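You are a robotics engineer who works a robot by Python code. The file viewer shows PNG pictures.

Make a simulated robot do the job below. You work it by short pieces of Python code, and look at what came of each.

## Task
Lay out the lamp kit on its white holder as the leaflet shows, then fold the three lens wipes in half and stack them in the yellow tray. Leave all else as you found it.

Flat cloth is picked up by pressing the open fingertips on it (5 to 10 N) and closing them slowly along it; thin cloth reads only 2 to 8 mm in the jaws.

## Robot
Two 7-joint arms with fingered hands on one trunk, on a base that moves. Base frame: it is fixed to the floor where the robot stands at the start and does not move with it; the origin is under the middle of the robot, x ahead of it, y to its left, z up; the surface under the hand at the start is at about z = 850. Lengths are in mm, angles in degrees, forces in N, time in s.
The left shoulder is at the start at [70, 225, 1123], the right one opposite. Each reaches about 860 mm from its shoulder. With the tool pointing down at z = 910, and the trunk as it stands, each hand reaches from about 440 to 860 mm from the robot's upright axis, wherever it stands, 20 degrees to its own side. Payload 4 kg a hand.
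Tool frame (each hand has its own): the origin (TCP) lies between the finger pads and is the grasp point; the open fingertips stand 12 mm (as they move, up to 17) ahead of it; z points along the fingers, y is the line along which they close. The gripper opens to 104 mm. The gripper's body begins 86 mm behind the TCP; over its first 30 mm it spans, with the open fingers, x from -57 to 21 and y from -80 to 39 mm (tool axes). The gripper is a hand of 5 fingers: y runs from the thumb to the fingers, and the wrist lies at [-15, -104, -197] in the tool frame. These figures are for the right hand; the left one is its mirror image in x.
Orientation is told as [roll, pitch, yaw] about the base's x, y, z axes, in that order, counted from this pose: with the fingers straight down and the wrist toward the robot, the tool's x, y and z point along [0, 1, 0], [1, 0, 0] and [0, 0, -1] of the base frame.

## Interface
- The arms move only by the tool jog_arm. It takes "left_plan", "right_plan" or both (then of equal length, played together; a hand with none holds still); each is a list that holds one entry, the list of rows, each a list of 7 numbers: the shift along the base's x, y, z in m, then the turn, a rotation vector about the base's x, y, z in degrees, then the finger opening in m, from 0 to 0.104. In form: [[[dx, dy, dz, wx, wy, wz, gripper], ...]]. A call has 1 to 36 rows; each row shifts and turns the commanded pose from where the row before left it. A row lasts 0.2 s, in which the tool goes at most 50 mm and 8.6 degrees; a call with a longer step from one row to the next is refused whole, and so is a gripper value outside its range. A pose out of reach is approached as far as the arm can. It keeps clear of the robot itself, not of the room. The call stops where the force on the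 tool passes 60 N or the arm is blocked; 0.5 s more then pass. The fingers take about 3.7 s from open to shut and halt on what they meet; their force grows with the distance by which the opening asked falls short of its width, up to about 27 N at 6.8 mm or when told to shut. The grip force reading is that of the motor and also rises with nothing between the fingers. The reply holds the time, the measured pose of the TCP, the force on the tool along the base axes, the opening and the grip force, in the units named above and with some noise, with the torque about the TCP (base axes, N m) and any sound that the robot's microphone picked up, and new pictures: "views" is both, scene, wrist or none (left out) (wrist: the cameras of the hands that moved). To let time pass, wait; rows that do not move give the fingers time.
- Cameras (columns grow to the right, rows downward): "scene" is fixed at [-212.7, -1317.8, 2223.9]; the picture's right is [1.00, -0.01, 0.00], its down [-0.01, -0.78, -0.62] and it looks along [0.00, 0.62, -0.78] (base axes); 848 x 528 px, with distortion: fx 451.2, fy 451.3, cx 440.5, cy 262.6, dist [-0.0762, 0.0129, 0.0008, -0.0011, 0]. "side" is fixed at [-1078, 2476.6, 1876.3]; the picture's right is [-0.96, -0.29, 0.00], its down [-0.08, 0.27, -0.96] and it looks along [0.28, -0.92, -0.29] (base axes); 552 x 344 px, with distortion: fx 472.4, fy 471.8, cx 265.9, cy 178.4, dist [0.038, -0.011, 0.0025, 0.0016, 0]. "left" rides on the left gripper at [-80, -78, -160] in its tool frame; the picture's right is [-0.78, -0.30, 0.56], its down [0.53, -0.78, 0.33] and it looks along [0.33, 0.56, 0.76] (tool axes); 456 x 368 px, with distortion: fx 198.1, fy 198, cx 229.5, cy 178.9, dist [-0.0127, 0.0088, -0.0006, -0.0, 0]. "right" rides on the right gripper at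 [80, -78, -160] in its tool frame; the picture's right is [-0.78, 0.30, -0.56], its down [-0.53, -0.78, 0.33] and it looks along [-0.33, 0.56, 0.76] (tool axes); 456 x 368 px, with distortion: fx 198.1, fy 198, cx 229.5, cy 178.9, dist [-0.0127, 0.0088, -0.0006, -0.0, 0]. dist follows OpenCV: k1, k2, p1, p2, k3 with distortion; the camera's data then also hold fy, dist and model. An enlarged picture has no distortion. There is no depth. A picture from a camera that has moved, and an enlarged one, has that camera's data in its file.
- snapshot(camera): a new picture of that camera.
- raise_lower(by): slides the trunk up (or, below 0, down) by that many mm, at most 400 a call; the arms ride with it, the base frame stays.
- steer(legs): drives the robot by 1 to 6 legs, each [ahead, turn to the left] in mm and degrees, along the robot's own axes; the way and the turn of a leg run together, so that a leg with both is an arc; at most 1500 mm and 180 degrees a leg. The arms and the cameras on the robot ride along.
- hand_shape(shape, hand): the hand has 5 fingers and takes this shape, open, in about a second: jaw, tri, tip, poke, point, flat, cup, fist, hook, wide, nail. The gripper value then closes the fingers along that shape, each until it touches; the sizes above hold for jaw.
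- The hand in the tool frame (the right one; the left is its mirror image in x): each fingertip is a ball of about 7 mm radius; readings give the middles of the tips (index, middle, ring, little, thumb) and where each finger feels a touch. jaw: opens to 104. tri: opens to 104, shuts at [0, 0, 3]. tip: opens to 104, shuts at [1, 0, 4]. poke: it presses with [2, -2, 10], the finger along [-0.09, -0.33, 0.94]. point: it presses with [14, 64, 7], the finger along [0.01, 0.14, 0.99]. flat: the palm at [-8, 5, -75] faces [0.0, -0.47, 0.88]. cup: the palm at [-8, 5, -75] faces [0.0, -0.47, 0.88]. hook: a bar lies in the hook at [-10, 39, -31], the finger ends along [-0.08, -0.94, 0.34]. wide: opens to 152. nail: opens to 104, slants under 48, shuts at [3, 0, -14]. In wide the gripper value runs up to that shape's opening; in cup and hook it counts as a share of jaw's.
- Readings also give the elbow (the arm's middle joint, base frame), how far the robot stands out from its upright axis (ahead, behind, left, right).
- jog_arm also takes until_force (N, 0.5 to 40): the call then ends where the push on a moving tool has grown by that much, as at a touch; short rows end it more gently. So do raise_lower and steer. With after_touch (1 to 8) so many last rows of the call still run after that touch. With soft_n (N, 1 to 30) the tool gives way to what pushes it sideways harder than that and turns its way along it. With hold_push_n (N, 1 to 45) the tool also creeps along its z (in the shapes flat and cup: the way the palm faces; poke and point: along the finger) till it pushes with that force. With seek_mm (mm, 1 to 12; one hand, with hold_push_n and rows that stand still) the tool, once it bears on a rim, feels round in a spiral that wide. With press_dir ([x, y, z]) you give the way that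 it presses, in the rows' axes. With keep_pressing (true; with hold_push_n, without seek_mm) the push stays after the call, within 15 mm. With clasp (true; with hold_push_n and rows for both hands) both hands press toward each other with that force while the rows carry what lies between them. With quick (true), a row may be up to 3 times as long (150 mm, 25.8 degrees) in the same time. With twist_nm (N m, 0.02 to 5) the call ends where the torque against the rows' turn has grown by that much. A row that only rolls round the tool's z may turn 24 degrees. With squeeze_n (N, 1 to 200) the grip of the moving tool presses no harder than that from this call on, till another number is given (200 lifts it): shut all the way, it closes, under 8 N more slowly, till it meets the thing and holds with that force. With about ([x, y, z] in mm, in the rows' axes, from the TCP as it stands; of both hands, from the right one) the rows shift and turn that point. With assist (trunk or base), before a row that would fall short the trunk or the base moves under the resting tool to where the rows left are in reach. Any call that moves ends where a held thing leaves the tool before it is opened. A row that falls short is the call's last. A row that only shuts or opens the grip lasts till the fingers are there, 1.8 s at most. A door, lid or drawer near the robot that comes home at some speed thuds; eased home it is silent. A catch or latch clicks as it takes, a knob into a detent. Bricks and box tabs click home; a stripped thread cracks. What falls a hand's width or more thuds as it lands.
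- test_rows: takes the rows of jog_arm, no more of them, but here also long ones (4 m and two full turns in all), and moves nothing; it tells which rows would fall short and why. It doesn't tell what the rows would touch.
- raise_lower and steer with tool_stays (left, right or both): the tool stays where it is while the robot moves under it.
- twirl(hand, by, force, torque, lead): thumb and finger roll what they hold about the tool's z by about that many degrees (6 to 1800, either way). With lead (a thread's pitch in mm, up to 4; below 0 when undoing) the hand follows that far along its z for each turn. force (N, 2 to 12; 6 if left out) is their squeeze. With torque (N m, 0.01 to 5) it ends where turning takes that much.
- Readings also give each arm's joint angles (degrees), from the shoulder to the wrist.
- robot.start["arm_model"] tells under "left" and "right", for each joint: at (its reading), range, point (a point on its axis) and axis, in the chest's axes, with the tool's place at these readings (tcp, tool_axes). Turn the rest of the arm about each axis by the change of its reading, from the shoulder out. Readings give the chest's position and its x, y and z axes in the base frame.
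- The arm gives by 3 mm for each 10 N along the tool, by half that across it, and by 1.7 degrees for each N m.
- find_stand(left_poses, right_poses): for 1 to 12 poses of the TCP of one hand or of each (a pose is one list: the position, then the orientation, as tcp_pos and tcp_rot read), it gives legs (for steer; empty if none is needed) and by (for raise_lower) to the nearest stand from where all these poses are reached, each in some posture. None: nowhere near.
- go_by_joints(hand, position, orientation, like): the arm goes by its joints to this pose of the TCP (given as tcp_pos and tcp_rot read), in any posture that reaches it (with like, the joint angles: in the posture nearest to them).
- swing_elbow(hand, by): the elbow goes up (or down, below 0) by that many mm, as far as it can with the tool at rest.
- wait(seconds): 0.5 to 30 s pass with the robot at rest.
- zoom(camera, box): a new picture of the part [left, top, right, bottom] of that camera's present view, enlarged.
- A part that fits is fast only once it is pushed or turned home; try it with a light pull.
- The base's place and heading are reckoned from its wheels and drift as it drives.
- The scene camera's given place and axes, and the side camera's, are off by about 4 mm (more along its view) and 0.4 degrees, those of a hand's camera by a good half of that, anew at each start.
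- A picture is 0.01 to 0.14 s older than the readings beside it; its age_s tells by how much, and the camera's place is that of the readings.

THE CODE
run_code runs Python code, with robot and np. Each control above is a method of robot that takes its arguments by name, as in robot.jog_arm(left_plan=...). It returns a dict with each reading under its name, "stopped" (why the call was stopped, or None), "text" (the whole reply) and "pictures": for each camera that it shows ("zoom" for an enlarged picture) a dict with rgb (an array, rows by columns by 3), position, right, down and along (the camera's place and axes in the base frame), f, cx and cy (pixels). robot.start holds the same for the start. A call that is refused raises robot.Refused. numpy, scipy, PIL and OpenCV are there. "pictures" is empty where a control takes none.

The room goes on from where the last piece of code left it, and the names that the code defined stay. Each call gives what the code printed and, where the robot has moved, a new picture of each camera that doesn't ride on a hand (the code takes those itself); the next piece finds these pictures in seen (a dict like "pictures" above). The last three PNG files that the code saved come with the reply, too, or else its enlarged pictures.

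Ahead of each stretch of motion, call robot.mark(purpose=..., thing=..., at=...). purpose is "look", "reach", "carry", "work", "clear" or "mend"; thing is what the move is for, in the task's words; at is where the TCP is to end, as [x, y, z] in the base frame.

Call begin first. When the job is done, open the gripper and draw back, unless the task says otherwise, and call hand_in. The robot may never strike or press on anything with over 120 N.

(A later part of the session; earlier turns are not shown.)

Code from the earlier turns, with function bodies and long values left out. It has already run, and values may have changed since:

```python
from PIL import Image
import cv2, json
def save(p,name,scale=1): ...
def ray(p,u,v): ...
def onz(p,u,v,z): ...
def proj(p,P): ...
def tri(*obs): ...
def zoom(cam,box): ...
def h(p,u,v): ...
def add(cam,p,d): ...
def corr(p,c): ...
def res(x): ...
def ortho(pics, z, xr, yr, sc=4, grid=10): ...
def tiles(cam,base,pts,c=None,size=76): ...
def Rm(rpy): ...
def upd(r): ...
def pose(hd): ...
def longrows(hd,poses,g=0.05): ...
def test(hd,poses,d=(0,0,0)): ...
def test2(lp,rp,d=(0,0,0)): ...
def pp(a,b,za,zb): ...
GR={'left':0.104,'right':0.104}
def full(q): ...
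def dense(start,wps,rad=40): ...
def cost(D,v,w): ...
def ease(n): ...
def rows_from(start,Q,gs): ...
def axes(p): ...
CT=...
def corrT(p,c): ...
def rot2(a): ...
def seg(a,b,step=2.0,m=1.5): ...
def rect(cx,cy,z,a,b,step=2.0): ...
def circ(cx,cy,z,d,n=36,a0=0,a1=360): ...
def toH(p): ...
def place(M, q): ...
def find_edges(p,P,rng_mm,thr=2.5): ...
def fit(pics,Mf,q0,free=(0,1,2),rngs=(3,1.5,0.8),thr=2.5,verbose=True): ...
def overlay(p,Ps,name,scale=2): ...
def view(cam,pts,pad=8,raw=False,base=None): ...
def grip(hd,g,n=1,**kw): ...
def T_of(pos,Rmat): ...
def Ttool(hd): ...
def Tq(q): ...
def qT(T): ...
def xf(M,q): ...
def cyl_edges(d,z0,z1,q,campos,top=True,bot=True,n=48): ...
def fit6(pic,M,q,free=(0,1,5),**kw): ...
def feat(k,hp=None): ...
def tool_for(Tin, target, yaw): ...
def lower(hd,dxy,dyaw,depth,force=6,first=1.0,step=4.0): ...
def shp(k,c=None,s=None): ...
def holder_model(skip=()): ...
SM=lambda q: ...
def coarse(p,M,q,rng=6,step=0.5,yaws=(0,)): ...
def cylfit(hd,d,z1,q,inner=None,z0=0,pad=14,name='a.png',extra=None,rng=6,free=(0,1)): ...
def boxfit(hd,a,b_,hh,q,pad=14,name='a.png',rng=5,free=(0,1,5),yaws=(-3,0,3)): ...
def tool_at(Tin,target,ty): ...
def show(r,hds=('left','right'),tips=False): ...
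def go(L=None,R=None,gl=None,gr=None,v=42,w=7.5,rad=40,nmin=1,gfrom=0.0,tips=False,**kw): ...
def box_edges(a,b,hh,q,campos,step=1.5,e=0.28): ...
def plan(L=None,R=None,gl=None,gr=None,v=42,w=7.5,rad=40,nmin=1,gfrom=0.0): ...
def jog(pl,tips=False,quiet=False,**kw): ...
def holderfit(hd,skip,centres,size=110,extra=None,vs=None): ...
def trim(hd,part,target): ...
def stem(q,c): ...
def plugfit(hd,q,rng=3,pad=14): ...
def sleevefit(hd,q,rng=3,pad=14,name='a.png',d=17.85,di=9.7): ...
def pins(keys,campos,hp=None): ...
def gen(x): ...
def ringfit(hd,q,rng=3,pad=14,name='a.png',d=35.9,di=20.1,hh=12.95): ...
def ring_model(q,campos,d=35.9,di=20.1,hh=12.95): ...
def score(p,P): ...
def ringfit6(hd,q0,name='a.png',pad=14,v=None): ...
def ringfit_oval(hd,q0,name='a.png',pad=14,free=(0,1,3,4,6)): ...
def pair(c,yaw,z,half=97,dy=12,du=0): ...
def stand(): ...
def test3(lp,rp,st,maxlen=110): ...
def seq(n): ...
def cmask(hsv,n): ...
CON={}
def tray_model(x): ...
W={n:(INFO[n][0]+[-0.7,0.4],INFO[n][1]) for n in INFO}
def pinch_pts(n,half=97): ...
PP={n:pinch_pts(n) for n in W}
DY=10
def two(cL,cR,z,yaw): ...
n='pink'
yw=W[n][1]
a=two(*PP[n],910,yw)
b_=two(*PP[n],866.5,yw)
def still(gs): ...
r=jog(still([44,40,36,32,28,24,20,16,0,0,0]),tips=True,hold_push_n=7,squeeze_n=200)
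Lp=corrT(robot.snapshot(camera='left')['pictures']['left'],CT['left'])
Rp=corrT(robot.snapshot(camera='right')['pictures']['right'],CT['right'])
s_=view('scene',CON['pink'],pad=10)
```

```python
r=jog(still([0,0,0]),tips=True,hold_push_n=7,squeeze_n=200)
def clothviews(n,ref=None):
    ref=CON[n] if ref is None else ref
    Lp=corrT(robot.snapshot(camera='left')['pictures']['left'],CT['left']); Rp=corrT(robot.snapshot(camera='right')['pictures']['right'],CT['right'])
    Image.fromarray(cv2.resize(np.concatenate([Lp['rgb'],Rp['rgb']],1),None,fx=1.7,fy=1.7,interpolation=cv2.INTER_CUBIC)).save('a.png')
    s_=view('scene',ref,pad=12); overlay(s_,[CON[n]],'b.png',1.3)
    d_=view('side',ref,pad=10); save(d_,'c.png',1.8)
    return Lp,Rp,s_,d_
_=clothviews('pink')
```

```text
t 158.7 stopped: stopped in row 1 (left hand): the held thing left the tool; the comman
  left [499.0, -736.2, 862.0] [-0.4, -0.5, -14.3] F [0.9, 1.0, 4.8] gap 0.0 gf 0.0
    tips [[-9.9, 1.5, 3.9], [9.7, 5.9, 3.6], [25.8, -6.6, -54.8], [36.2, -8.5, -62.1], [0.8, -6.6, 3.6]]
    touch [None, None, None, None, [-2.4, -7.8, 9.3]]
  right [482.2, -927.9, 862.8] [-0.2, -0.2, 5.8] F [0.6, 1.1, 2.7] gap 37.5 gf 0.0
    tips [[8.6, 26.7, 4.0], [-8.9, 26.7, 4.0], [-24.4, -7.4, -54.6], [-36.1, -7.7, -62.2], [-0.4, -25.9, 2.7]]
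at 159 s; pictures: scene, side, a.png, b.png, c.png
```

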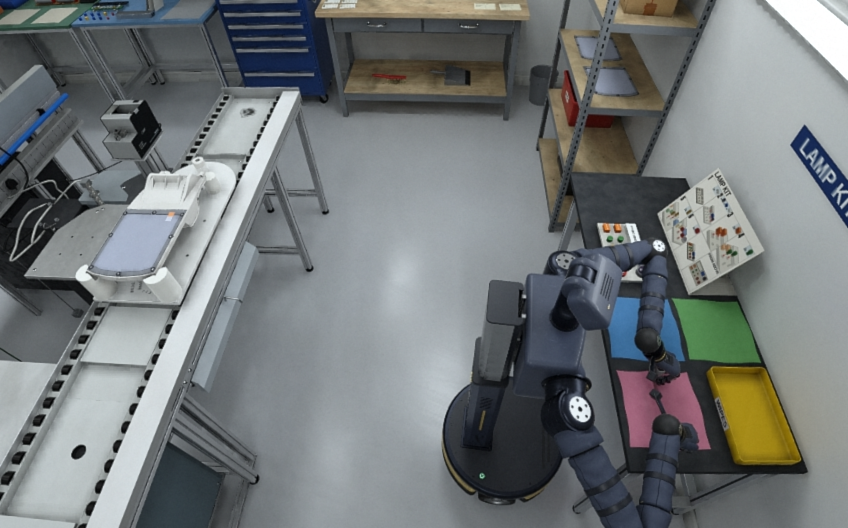

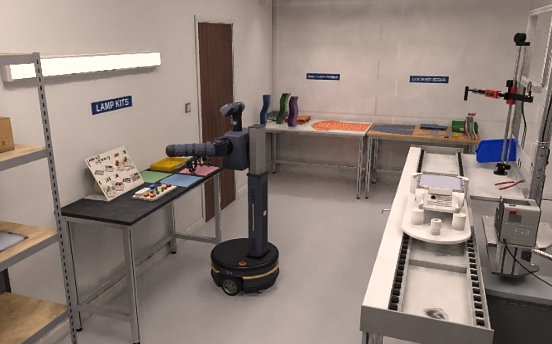

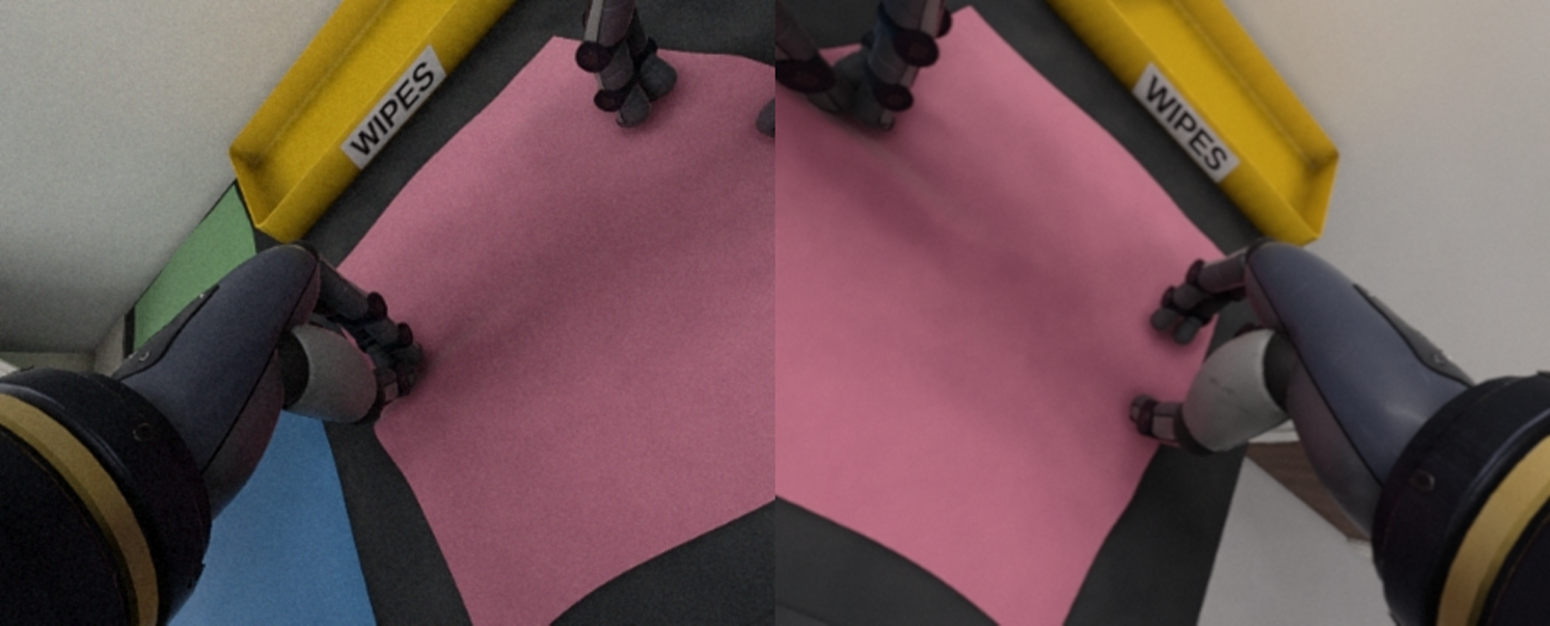

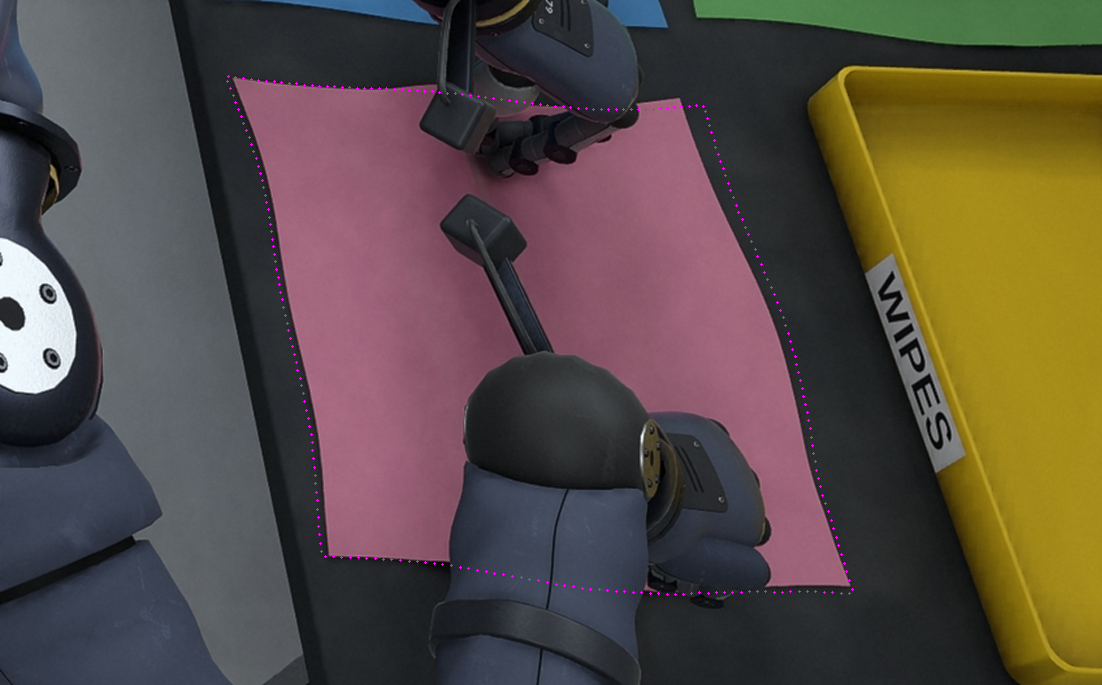

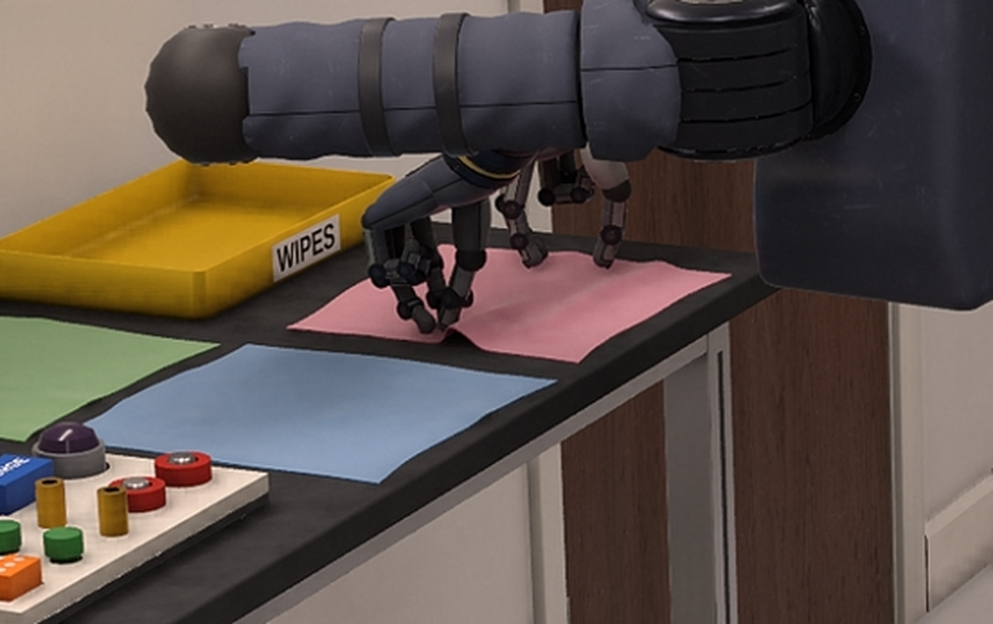

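```python
print(r['text'])
pl_,_=pose('left'); pr_,_=pose('right')
box=lambda p,d=30:[p+[d,d,-12],p+[-d,-d,-12],p+[d,-d,15],p+[-d,d,15]]
save(view('left',box(pl_),pad=0),'a.png',2); save(view('right',box(pl_,40),pad=0),'b.png',2); save(view('side',box(pl_),pad=0),'c.png',2)
```

```text
clock: 158.7
left_tcp_pos: [499.0, -736.2, 862.0]
left_tcp_rot: [-0.4, -0.5, -14.3]
left_wrist_force: [0.9, 1.0, 4.8]
left_torque: [-0.19, 0.2, -0.15]
left_finger_gap: 0.0
left_finger_force: 0.0
left_shape: tri
left_fingertips: [[-9.9, 1.5, 3.9], [9.7, 5.9, 3.6], [25.8, -6.6, -54.8], [36.2, -8.5, -62.1], [0.8, -6.6, 3.6]]
left_touch: [-, -, -, -, [-2.4, -7.8, 9.3]]
left_joint angles: [87.6, 26.9, -101.0, 127.7, 43.4, -86.4, 99.5]
left_elbow: [486.0, -399.0, 1106.0]
right_tcp_pos: [482.2, -927.9, 862.8]
right_tcp_rot: [-0.2, -0.2, 5.8]
right_wrist_force: [0.6, 1.1, 2.7]
right_torque: [-0.05, 0.34, -0.1]
right_finger_gap: 37.5
right_finger_force: 0.0
right_shape: tri
right_fingertips: [[8.6, 26.7, 4.0], [-8.9, 26.7, 4.0], [-24.4, -7.4, -54.6], [-36.1, -7.7, -62.2], [-0.4, -25.9, 2.7]]
right_joint angles: [67.8, 59.4, -79.5, 134.7, 42.8, -74.0, 64.4]
right_elbow: [236.0, -1228.0, 1056.0]
left joints allow a turn about the tool's z of: [250.0, -80.0]
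right joints allow a turn about the tool's z of: [100.0, -230.0]
trunk travel left (down, up): [-617.0, 323.0]
robot x, y, heading: [65.0, -698.4, -8.1]
stands out: [510.0, 270.0, 420.0, 570.0]
chest position: [65.7, -699.6, 1122.2]
chest axes: [[0.9899, -0.1418, 0.0008], [0.1418, 0.9899, 0.0003], [-0.0008, -0.0002, 1.0]]
stopped in row 1 (left hand): the held thing left the tool; the commanded pose is now the measured one
at 159 s; pictures: a.png, b.png, c.png
```

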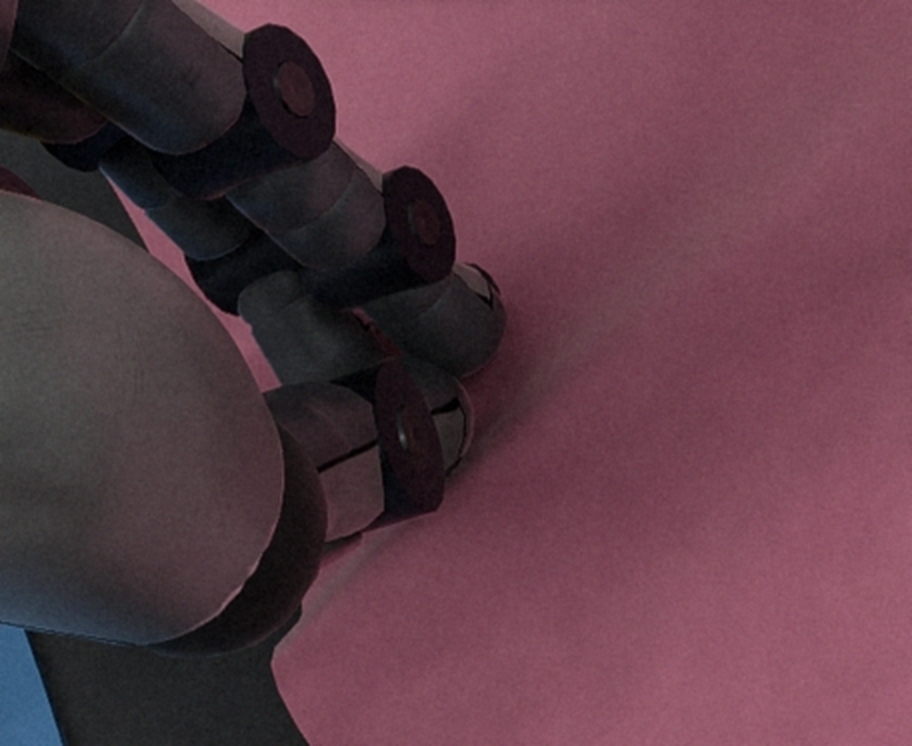

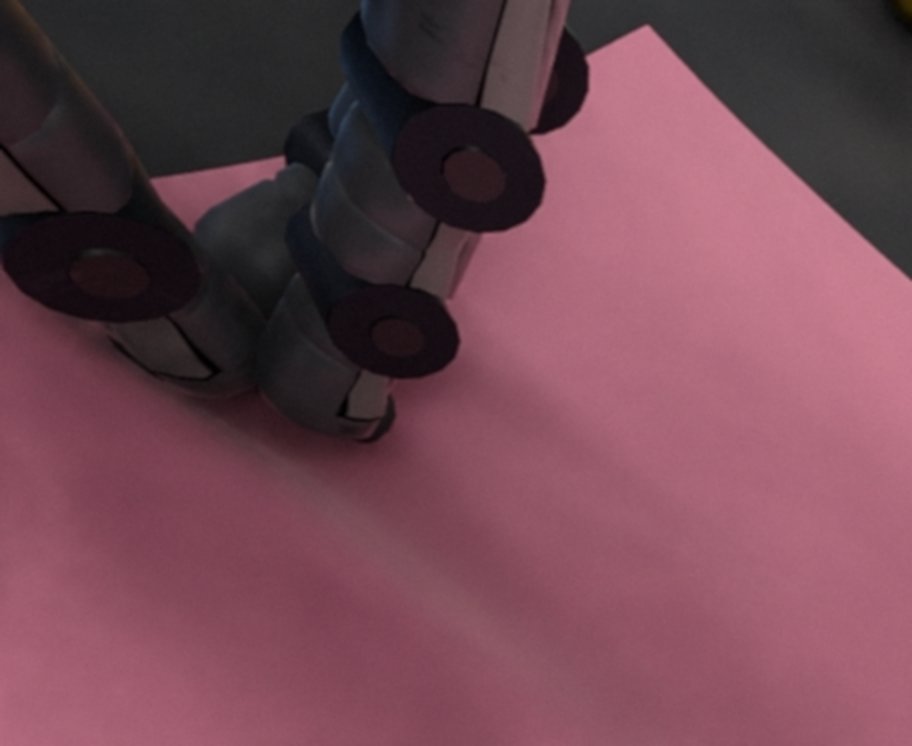

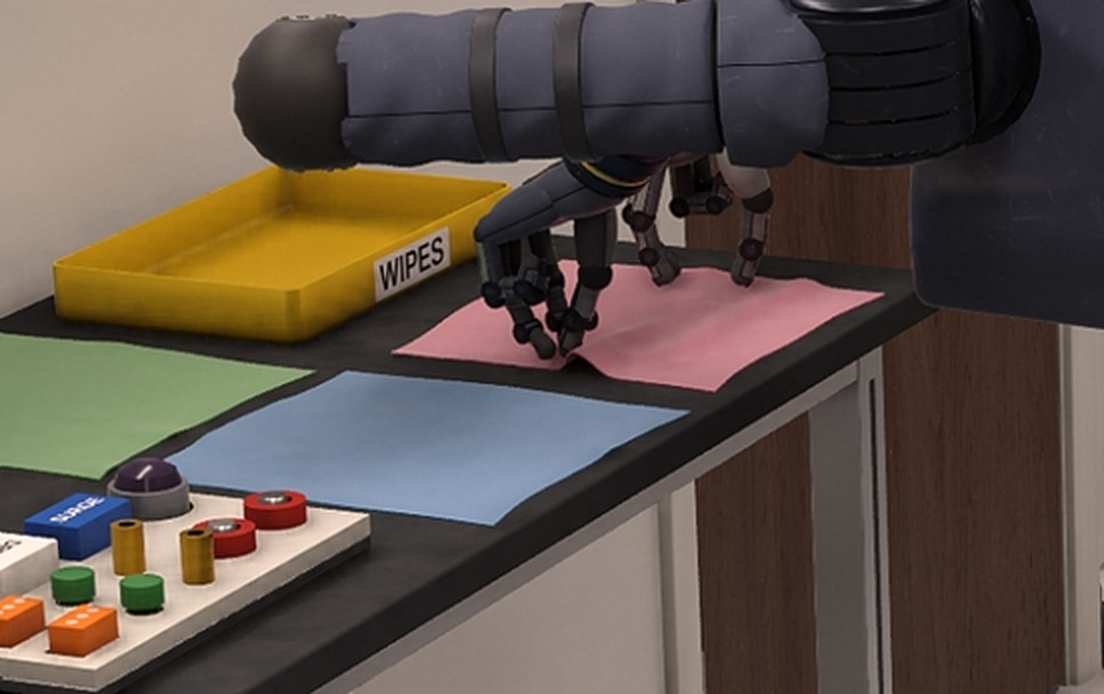

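```python
robot.mark(purpose='mend',thing='pink lens wipe (new, wider pinch)',at=[497,-735,878])
CMD={hd:np.r_[pose(hd)] for hd in('left','right')}
a=two(*PP['pink'],878,W['pink'][1])
pl=plan(L=[a[0]],R=[a[1]],gl=86,gr=86,v=8,nmin=3)
for k in pl: pl[k][0][0][6]=GR[k[:-5]] if k=='left_plan' else 0.04
for k in pl: pl[k][0]+= [[0,0,0,0,0,0,0.086]]*2
r=jog(pl,tips=True)
_=clothviews('pink')
```

```text
t 160.1 stopped: 
  left [498.4, -734.2, 876.2] [0.2, -0.2, -14.3] F [1.9, 1.2, 0.6] gap 84.5 gf 0.0
    tips [[-8.8, 49.4, 3.9], [9.0, 50.1, 4.2], [25.8, -6.6, -54.8], [36.2, -8.5, -62.1], [-0.5, -51.1, 2.7]]
  right [483.6, -928.4, 877.6] [-0.1, -0.2, 5.8] F [0.8, -0.1, -0.2] gap 88.4 gf 0.0
    tips [[8.4, 50.1, 3.5], [-9.4, 49.2, 3.6], [-24.4, -7.4, -54.6], [-36.1, -7.7, -62.2], [0.2, -51.4, 3.3]]
at 160 s; pictures: scene, side, a.png, b.png, c.png
```

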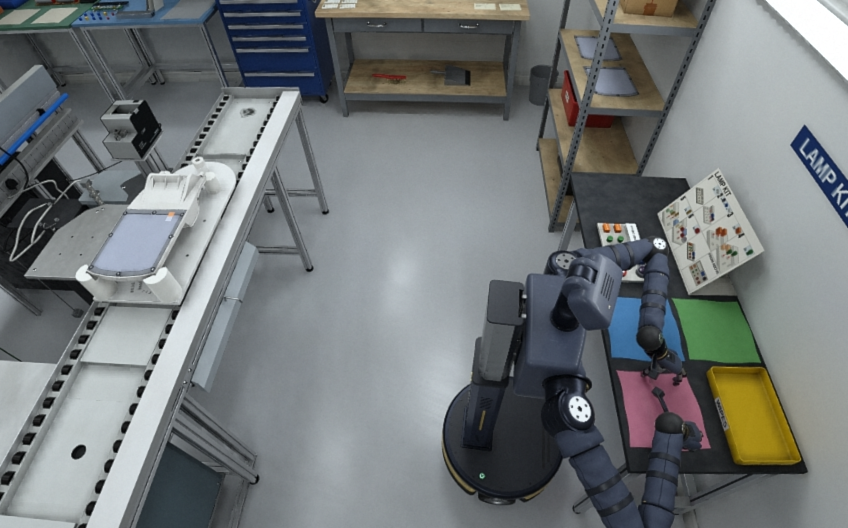

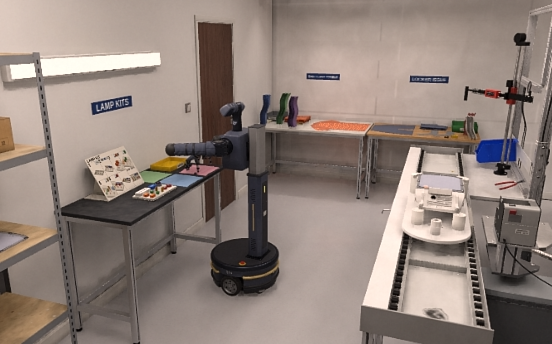

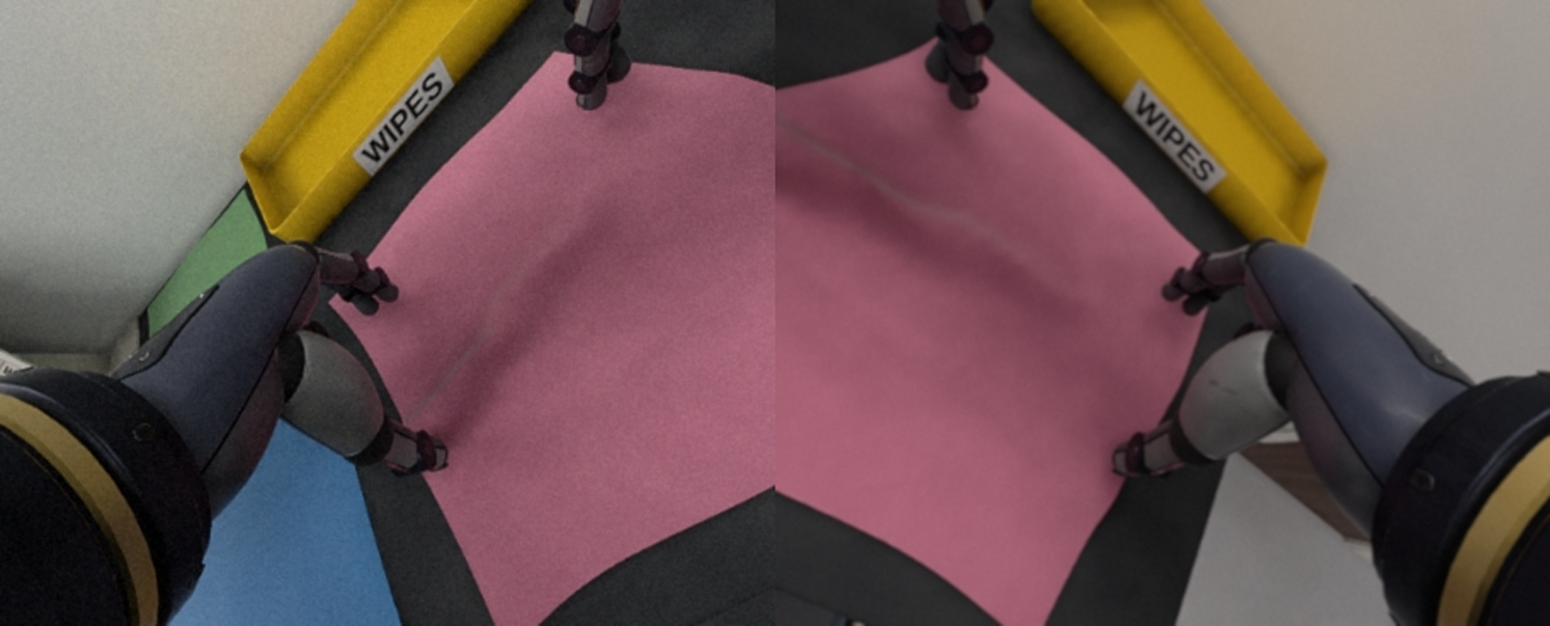

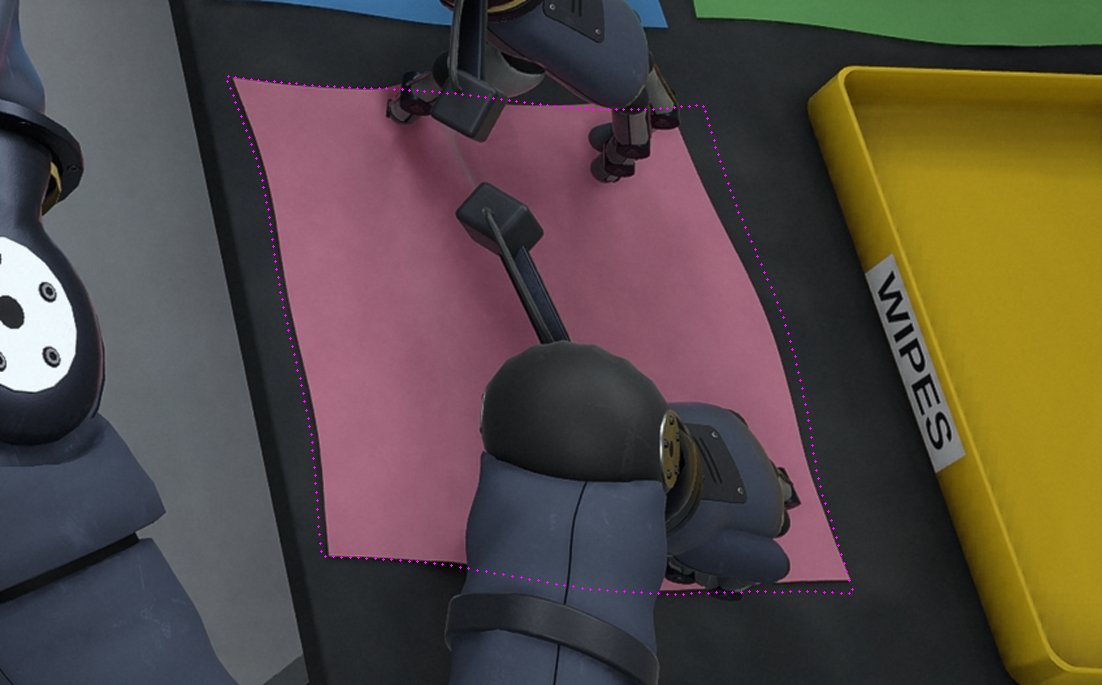

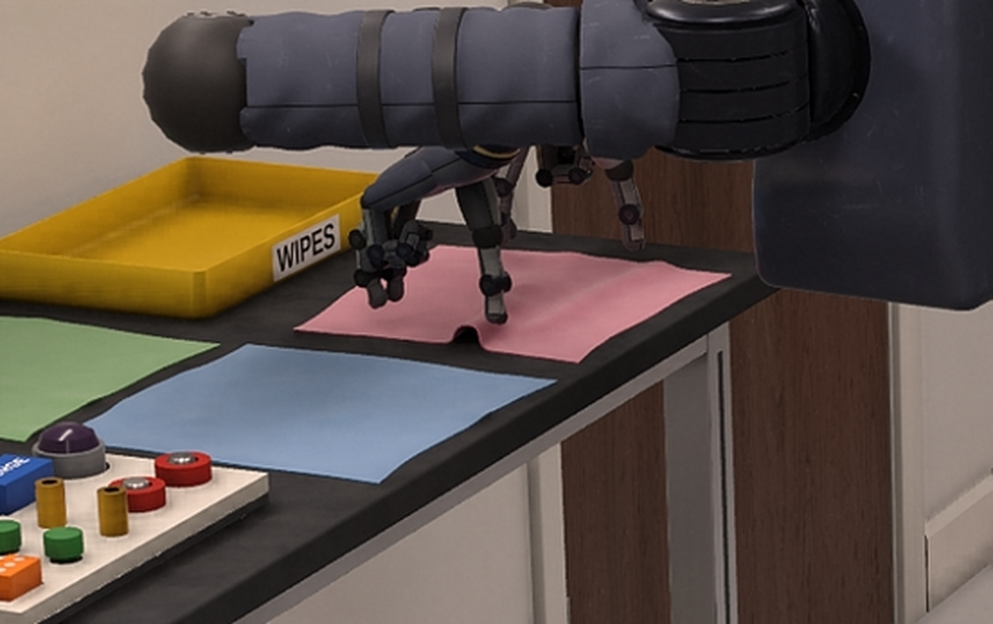

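```python
def topview(xr,yr,z=852,sc=2.5,cams=('scene','left','right'),name='a.png',marks=()):
    pts=[[xr[0],yr[0],z],[xr[0],yr[1],z],[xr[1],yr[0],z],[xr[1],yr[1],z]]; outs=[]
    for c in cams:
        if c=='scene': p=view('scene',pts,pad=2)
        else: p=corrT(robot.snapshot(camera=c)['pictures'][c],CT[c]); p['position']=p['position']+[0.7,-0.4,0]
        o=ortho([p],z,xr,yr,sc,grid=10)
        for M_ in marks:
            for P in np.atleast_2d(M_): cv2.circle(o,(int((yr[1]-P[1])*sc),int((xr[1]-P[0])*sc)),1,(255,255,255),-1)
        outs.append(o)
    Image.fromarray(np.concatenate(outs,1)).save(name); return outs
o=topview((340,650),(-980,-680),sc=1.9,marks=[CON['pink'],np.array([pose('left')[0],pose('right')[0]])])
```

```text
at 160 s; pictures: a.png
```

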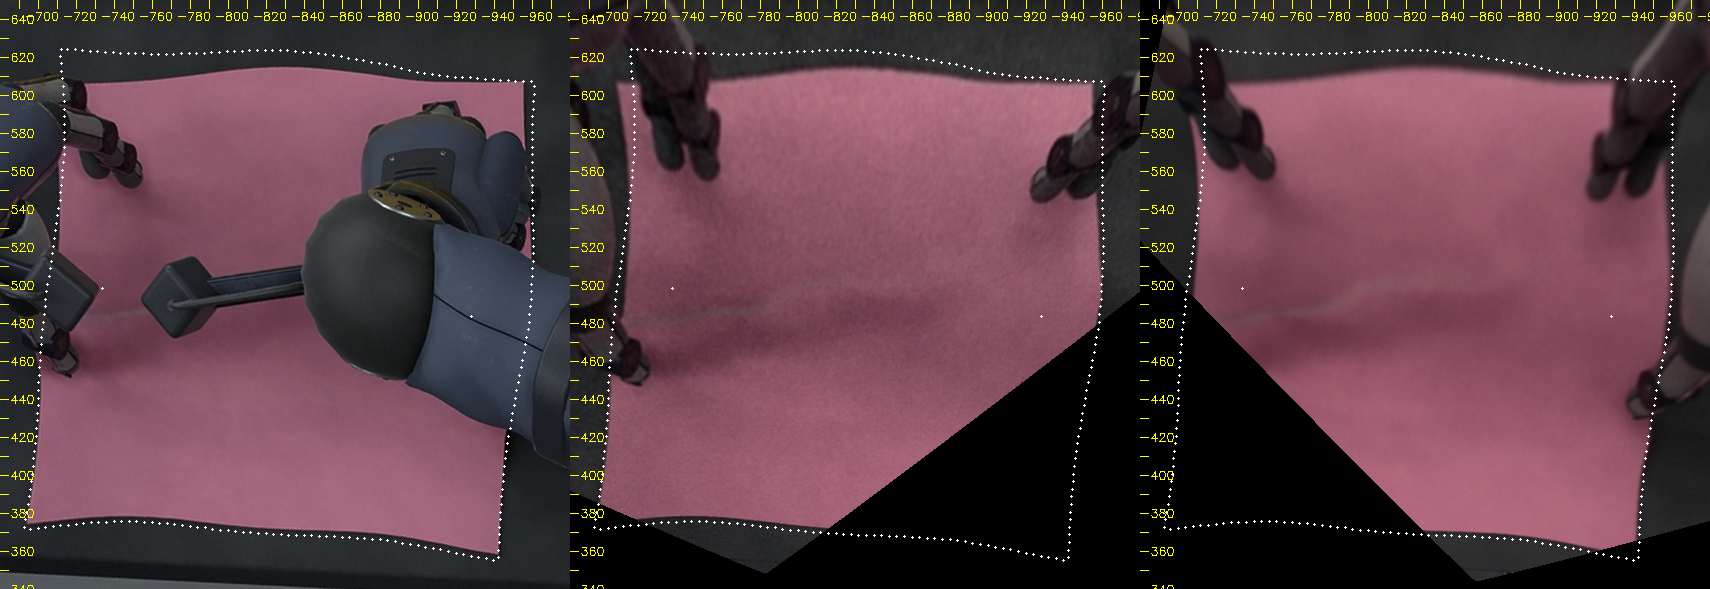

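```python
yw=W['pink'][1]
go(L=[[491.5,-735,865,0,-0.8,yw-DY]],R=[[484,-927,865,0,-0.8,yw+DY]],v=8,squeeze_n=200)
r=jog({'right_plan':[[[0,0,0,0,0,0,0.086]]]},squeeze_n=200,quiet=True)
robot.mark(purpose='work',thing='pink lens wipe (pinch up its middle line)',at=[491,-735,862])
r=jog(still([86]*5+[45]),tips=True,hold_push_n=8,keep_pressing=True)
print(r['left_torque'],r['right_torque'])
_=clothviews('pink')
```

```text
t 161.4 stopped: 
  left [491.9, -734.6, 862.6] [0.3, -0.7, -14.3] F [1.1, 1.5, 1.9] gap 84.6 gf 0.0
  right [484.6, -927.6, 864.3] [-0.2, -0.6, 5.8] F [1.0, 0.4, 4.1] gap 88.4 gf 0.1
    elbows [487.0, -403.0, 1104.0] [236.0, -1228.0, 1055.0]
t 164.0 stopped: stopped in row 6 (right hand): the held thing left the tool; the comma
  left [494.4, -735.2, 861.8] [0.2, -0.8, -14.2] F [0.4, 2.4, 1.1] gap 34.6 gf 26.7
    tips [[-6.6, 13.5, -0.1], [9.4, 20.9, 0.1], [25.0, -7.3, -57.9], [35.9, -8.1, -65.3], [-2.1, -6.0, -3.0]]
  right [487.8, -926.6, 862.5] [-0.2, -0.7, 5.8] F [1.6, 0.5, 4.8] gap 42.4 gf 0.1
    tips [[9.3, 32.2, 4.2], [-8.4, 29.6, 3.2], [-24.8, -6.8, -56.1], [-36.1, -7.7, -62.2], [0.3, -27.1, 3.6]]
[-0.29, 0.11, -0.13] [-0.11, -0.02, -0.18]
at 165 s; pictures: scene, side, a.png, b.png, c.png
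```

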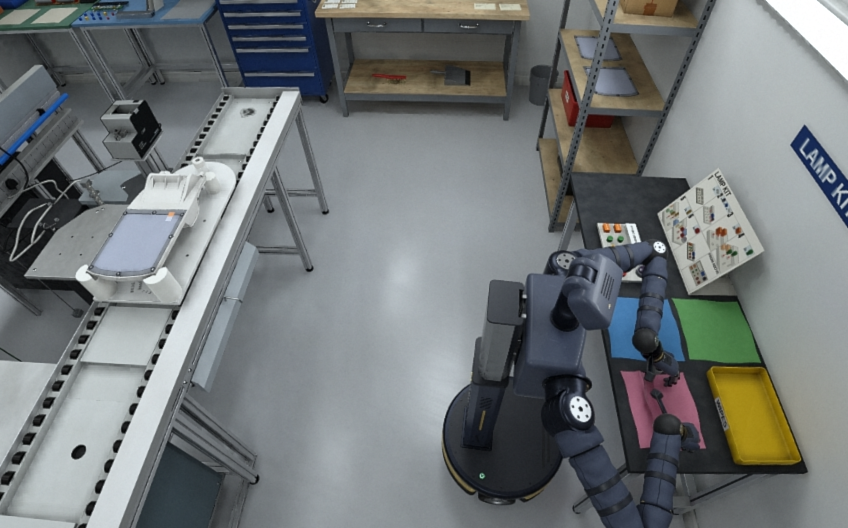

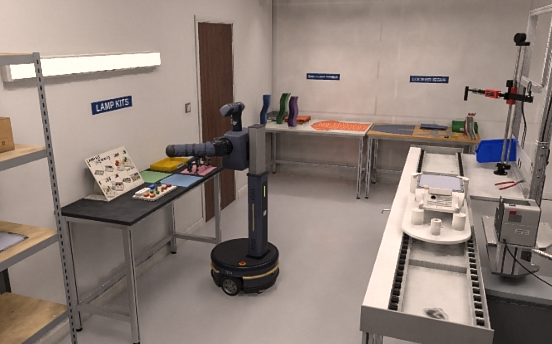

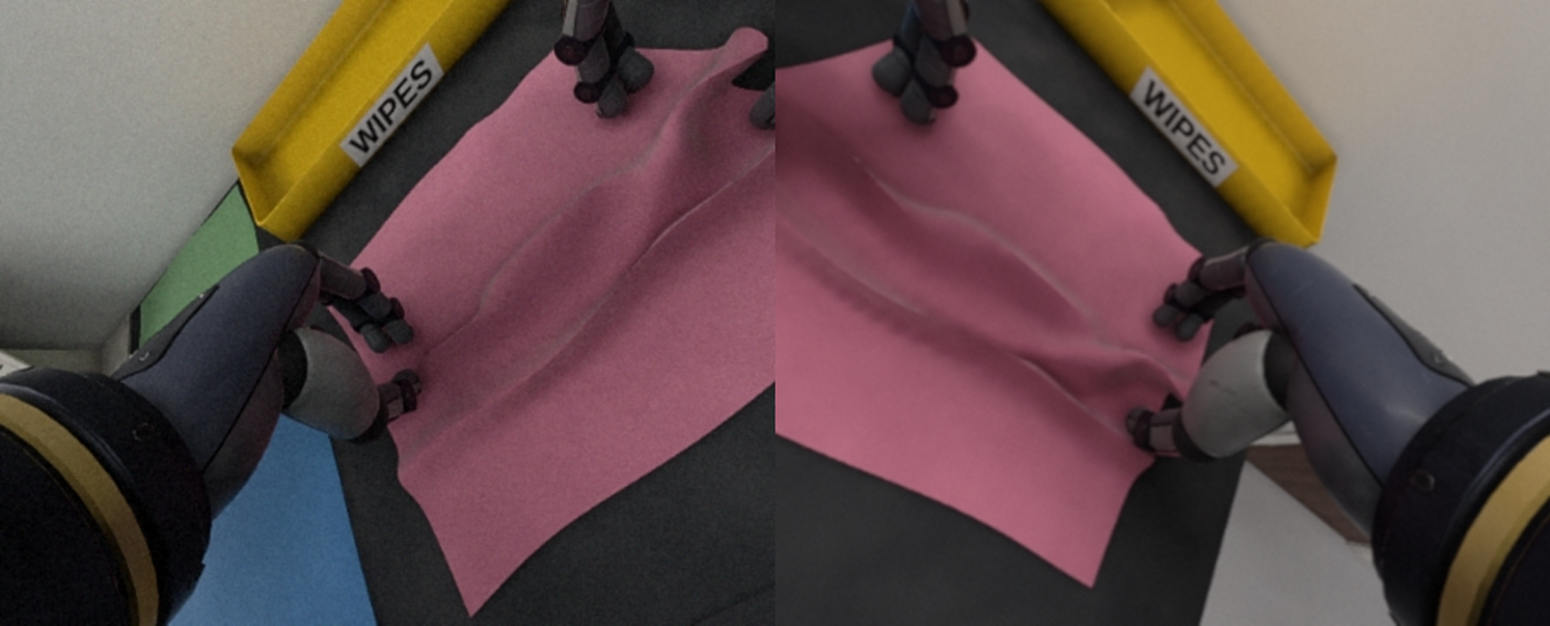

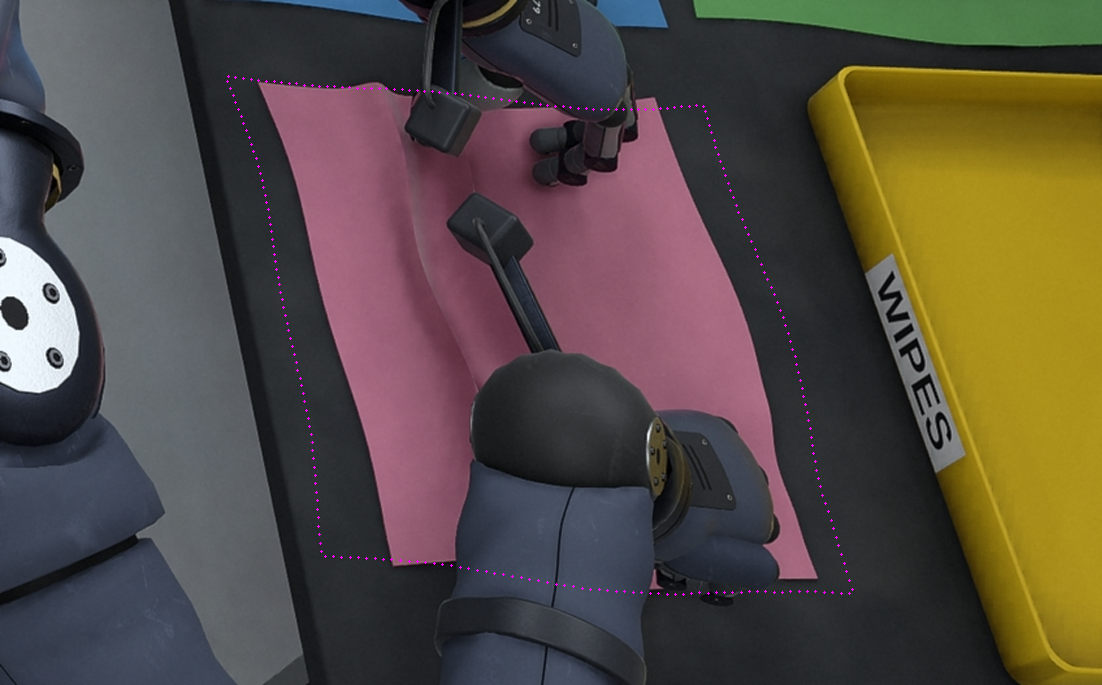

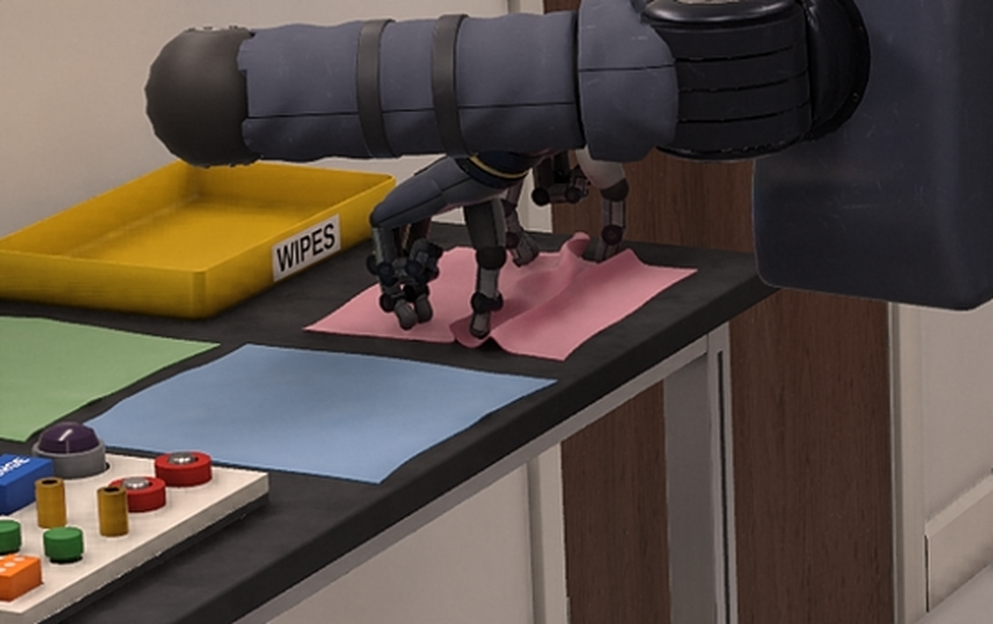

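```python
r=upd(robot.wait(seconds=0.5)); show(r,tips=True)
pl_,_=pose('left'); pr_,_=pose('right')
save(view('left',box(pl_,45),pad=0),'a.png',2); save(view('right',box(pl_,50),pad=0),'b.png',2); save(view('side',box(pl_),pad=0),'c.png',2)
```

```text
t 165.2 stopped: 
  left [493.2, -735.5, 862.7] [0.2, -0.8, -14.3] F [1.7, 2.1, 2.8] gap 46.6 gf 0.1
    tips [[-8.3, 30.0, 3.9], [8.9, 30.7, 4.1], [24.7, -7.7, -55.2], [36.1, -9.1, -61.6], [-0.1, -32.9, 3.2]]
  right [486.4, -926.9, 862.9] [-0.2, -0.5, 5.8] F [0.8, 1.5, 5.5] gap 46.9 gf 0.1
    tips [[8.8, 30.3, 3.8], [-8.4, 29.6, 3.2], [-24.7, -6.7, -54.9], [-36.1, -7.7, -62.2], [-0.2, -31.7, 3.1]]
at 165 s; pictures: scene, side, a.png, b.png, c.png
```

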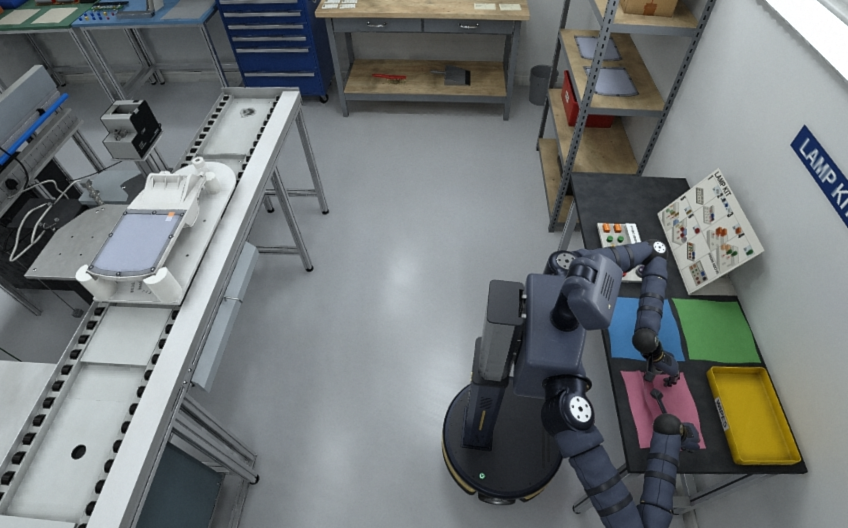

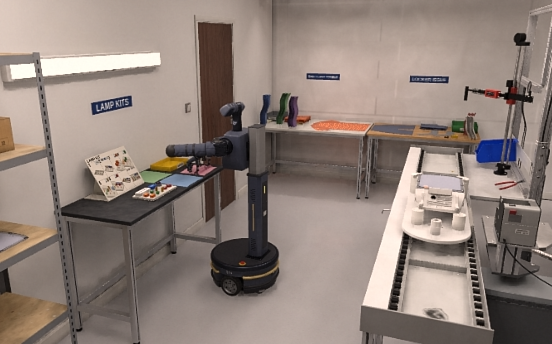

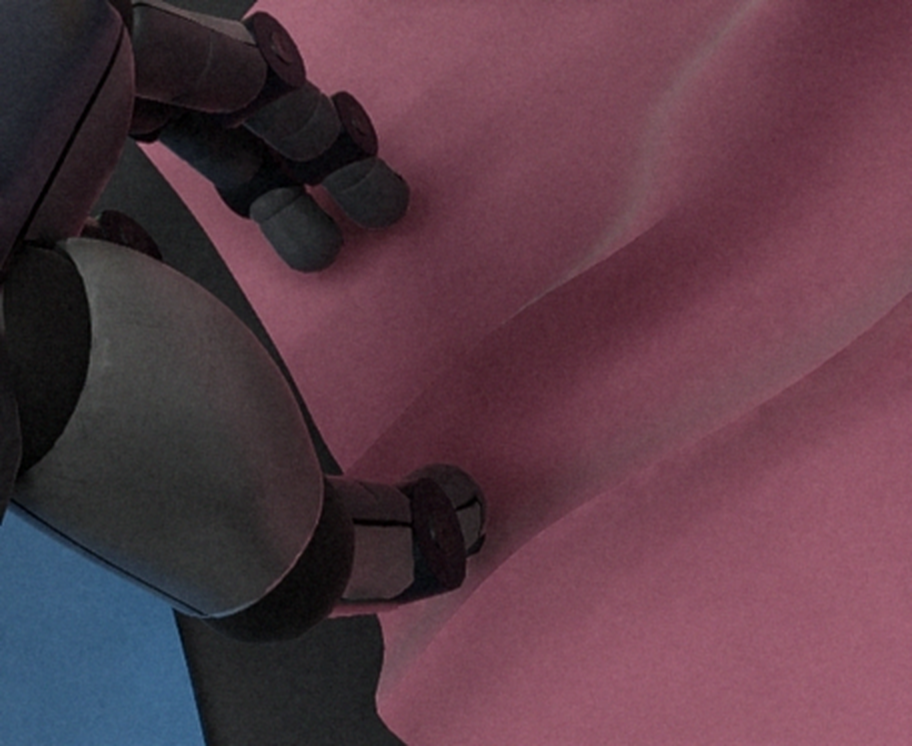

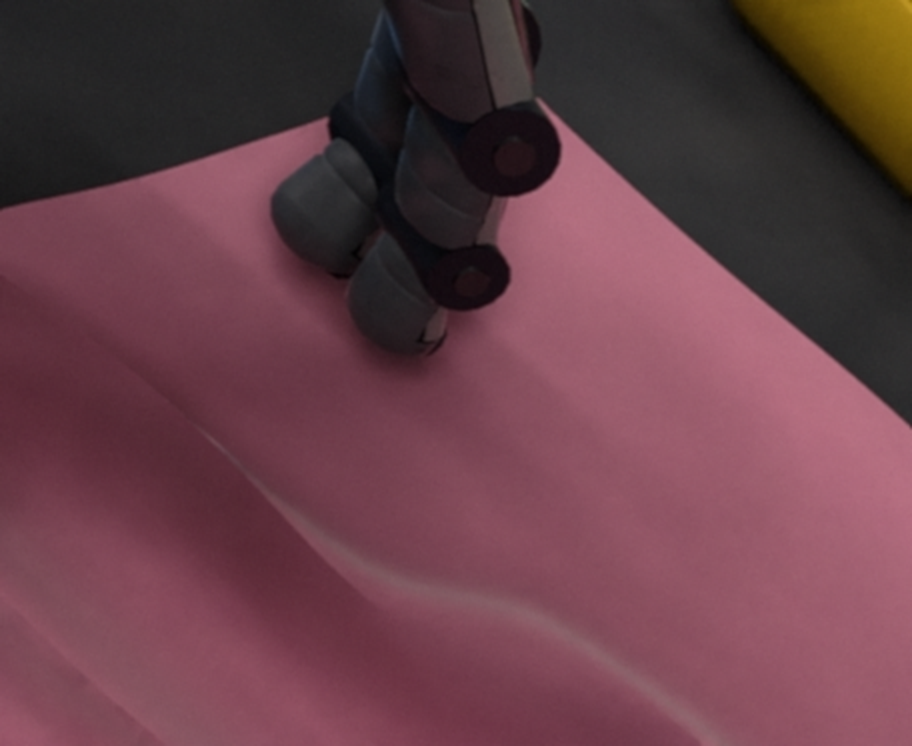

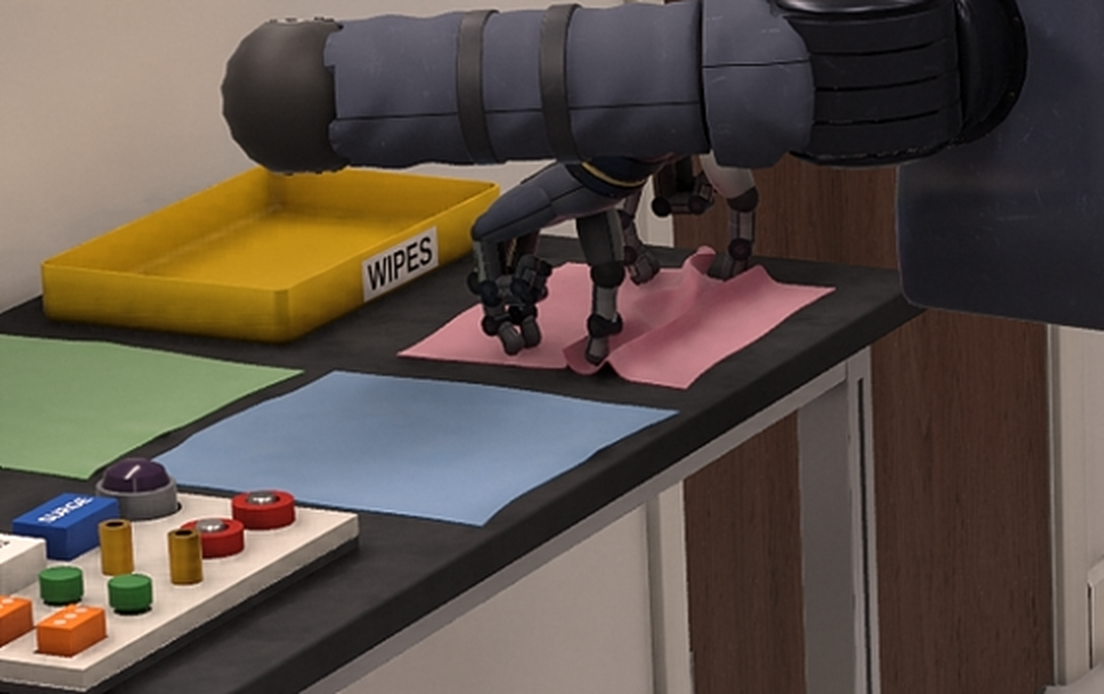

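```python
o=topview((340,650),(-980,-680),sc=1.9,marks=[np.array([pose('left')[0],pose('right')[0]])],name='t0.png')
r=jog(still([45]*4+[0,0]),tips=True,hold_push_n=7)
_=clothviews('pink')
```

```text
t 171.7 stopped: 
  left [493.2, -735.0, 862.7] [0.1, -1.0, -14.2] F [0.3, 3.3, 7.7] gap 0.0 gf 27.3
    tips [[-8.4, -1.3, 2.9], [9.1, -3.4, 3.0], [25.0, -5.4, -65.4], [36.8, -6.3, -69.7], [-0.3, -14.0, 2.2]]
  right [484.6, -927.0, 862.4] [-0.3, -0.4, 5.9] F [-1.6, -1.9, 4.2] gap 45.8 gf 0.0
    tips [[7.7, 30.2, 3.2], [-8.4, 29.6, 3.2], [-24.7, -6.7, -54.9], [-36.1, -7.7, -62.2], [-0.1, -31.2, 2.6]]
at 172 s; pictures: scene, side, a.png, b.png, c.png
```

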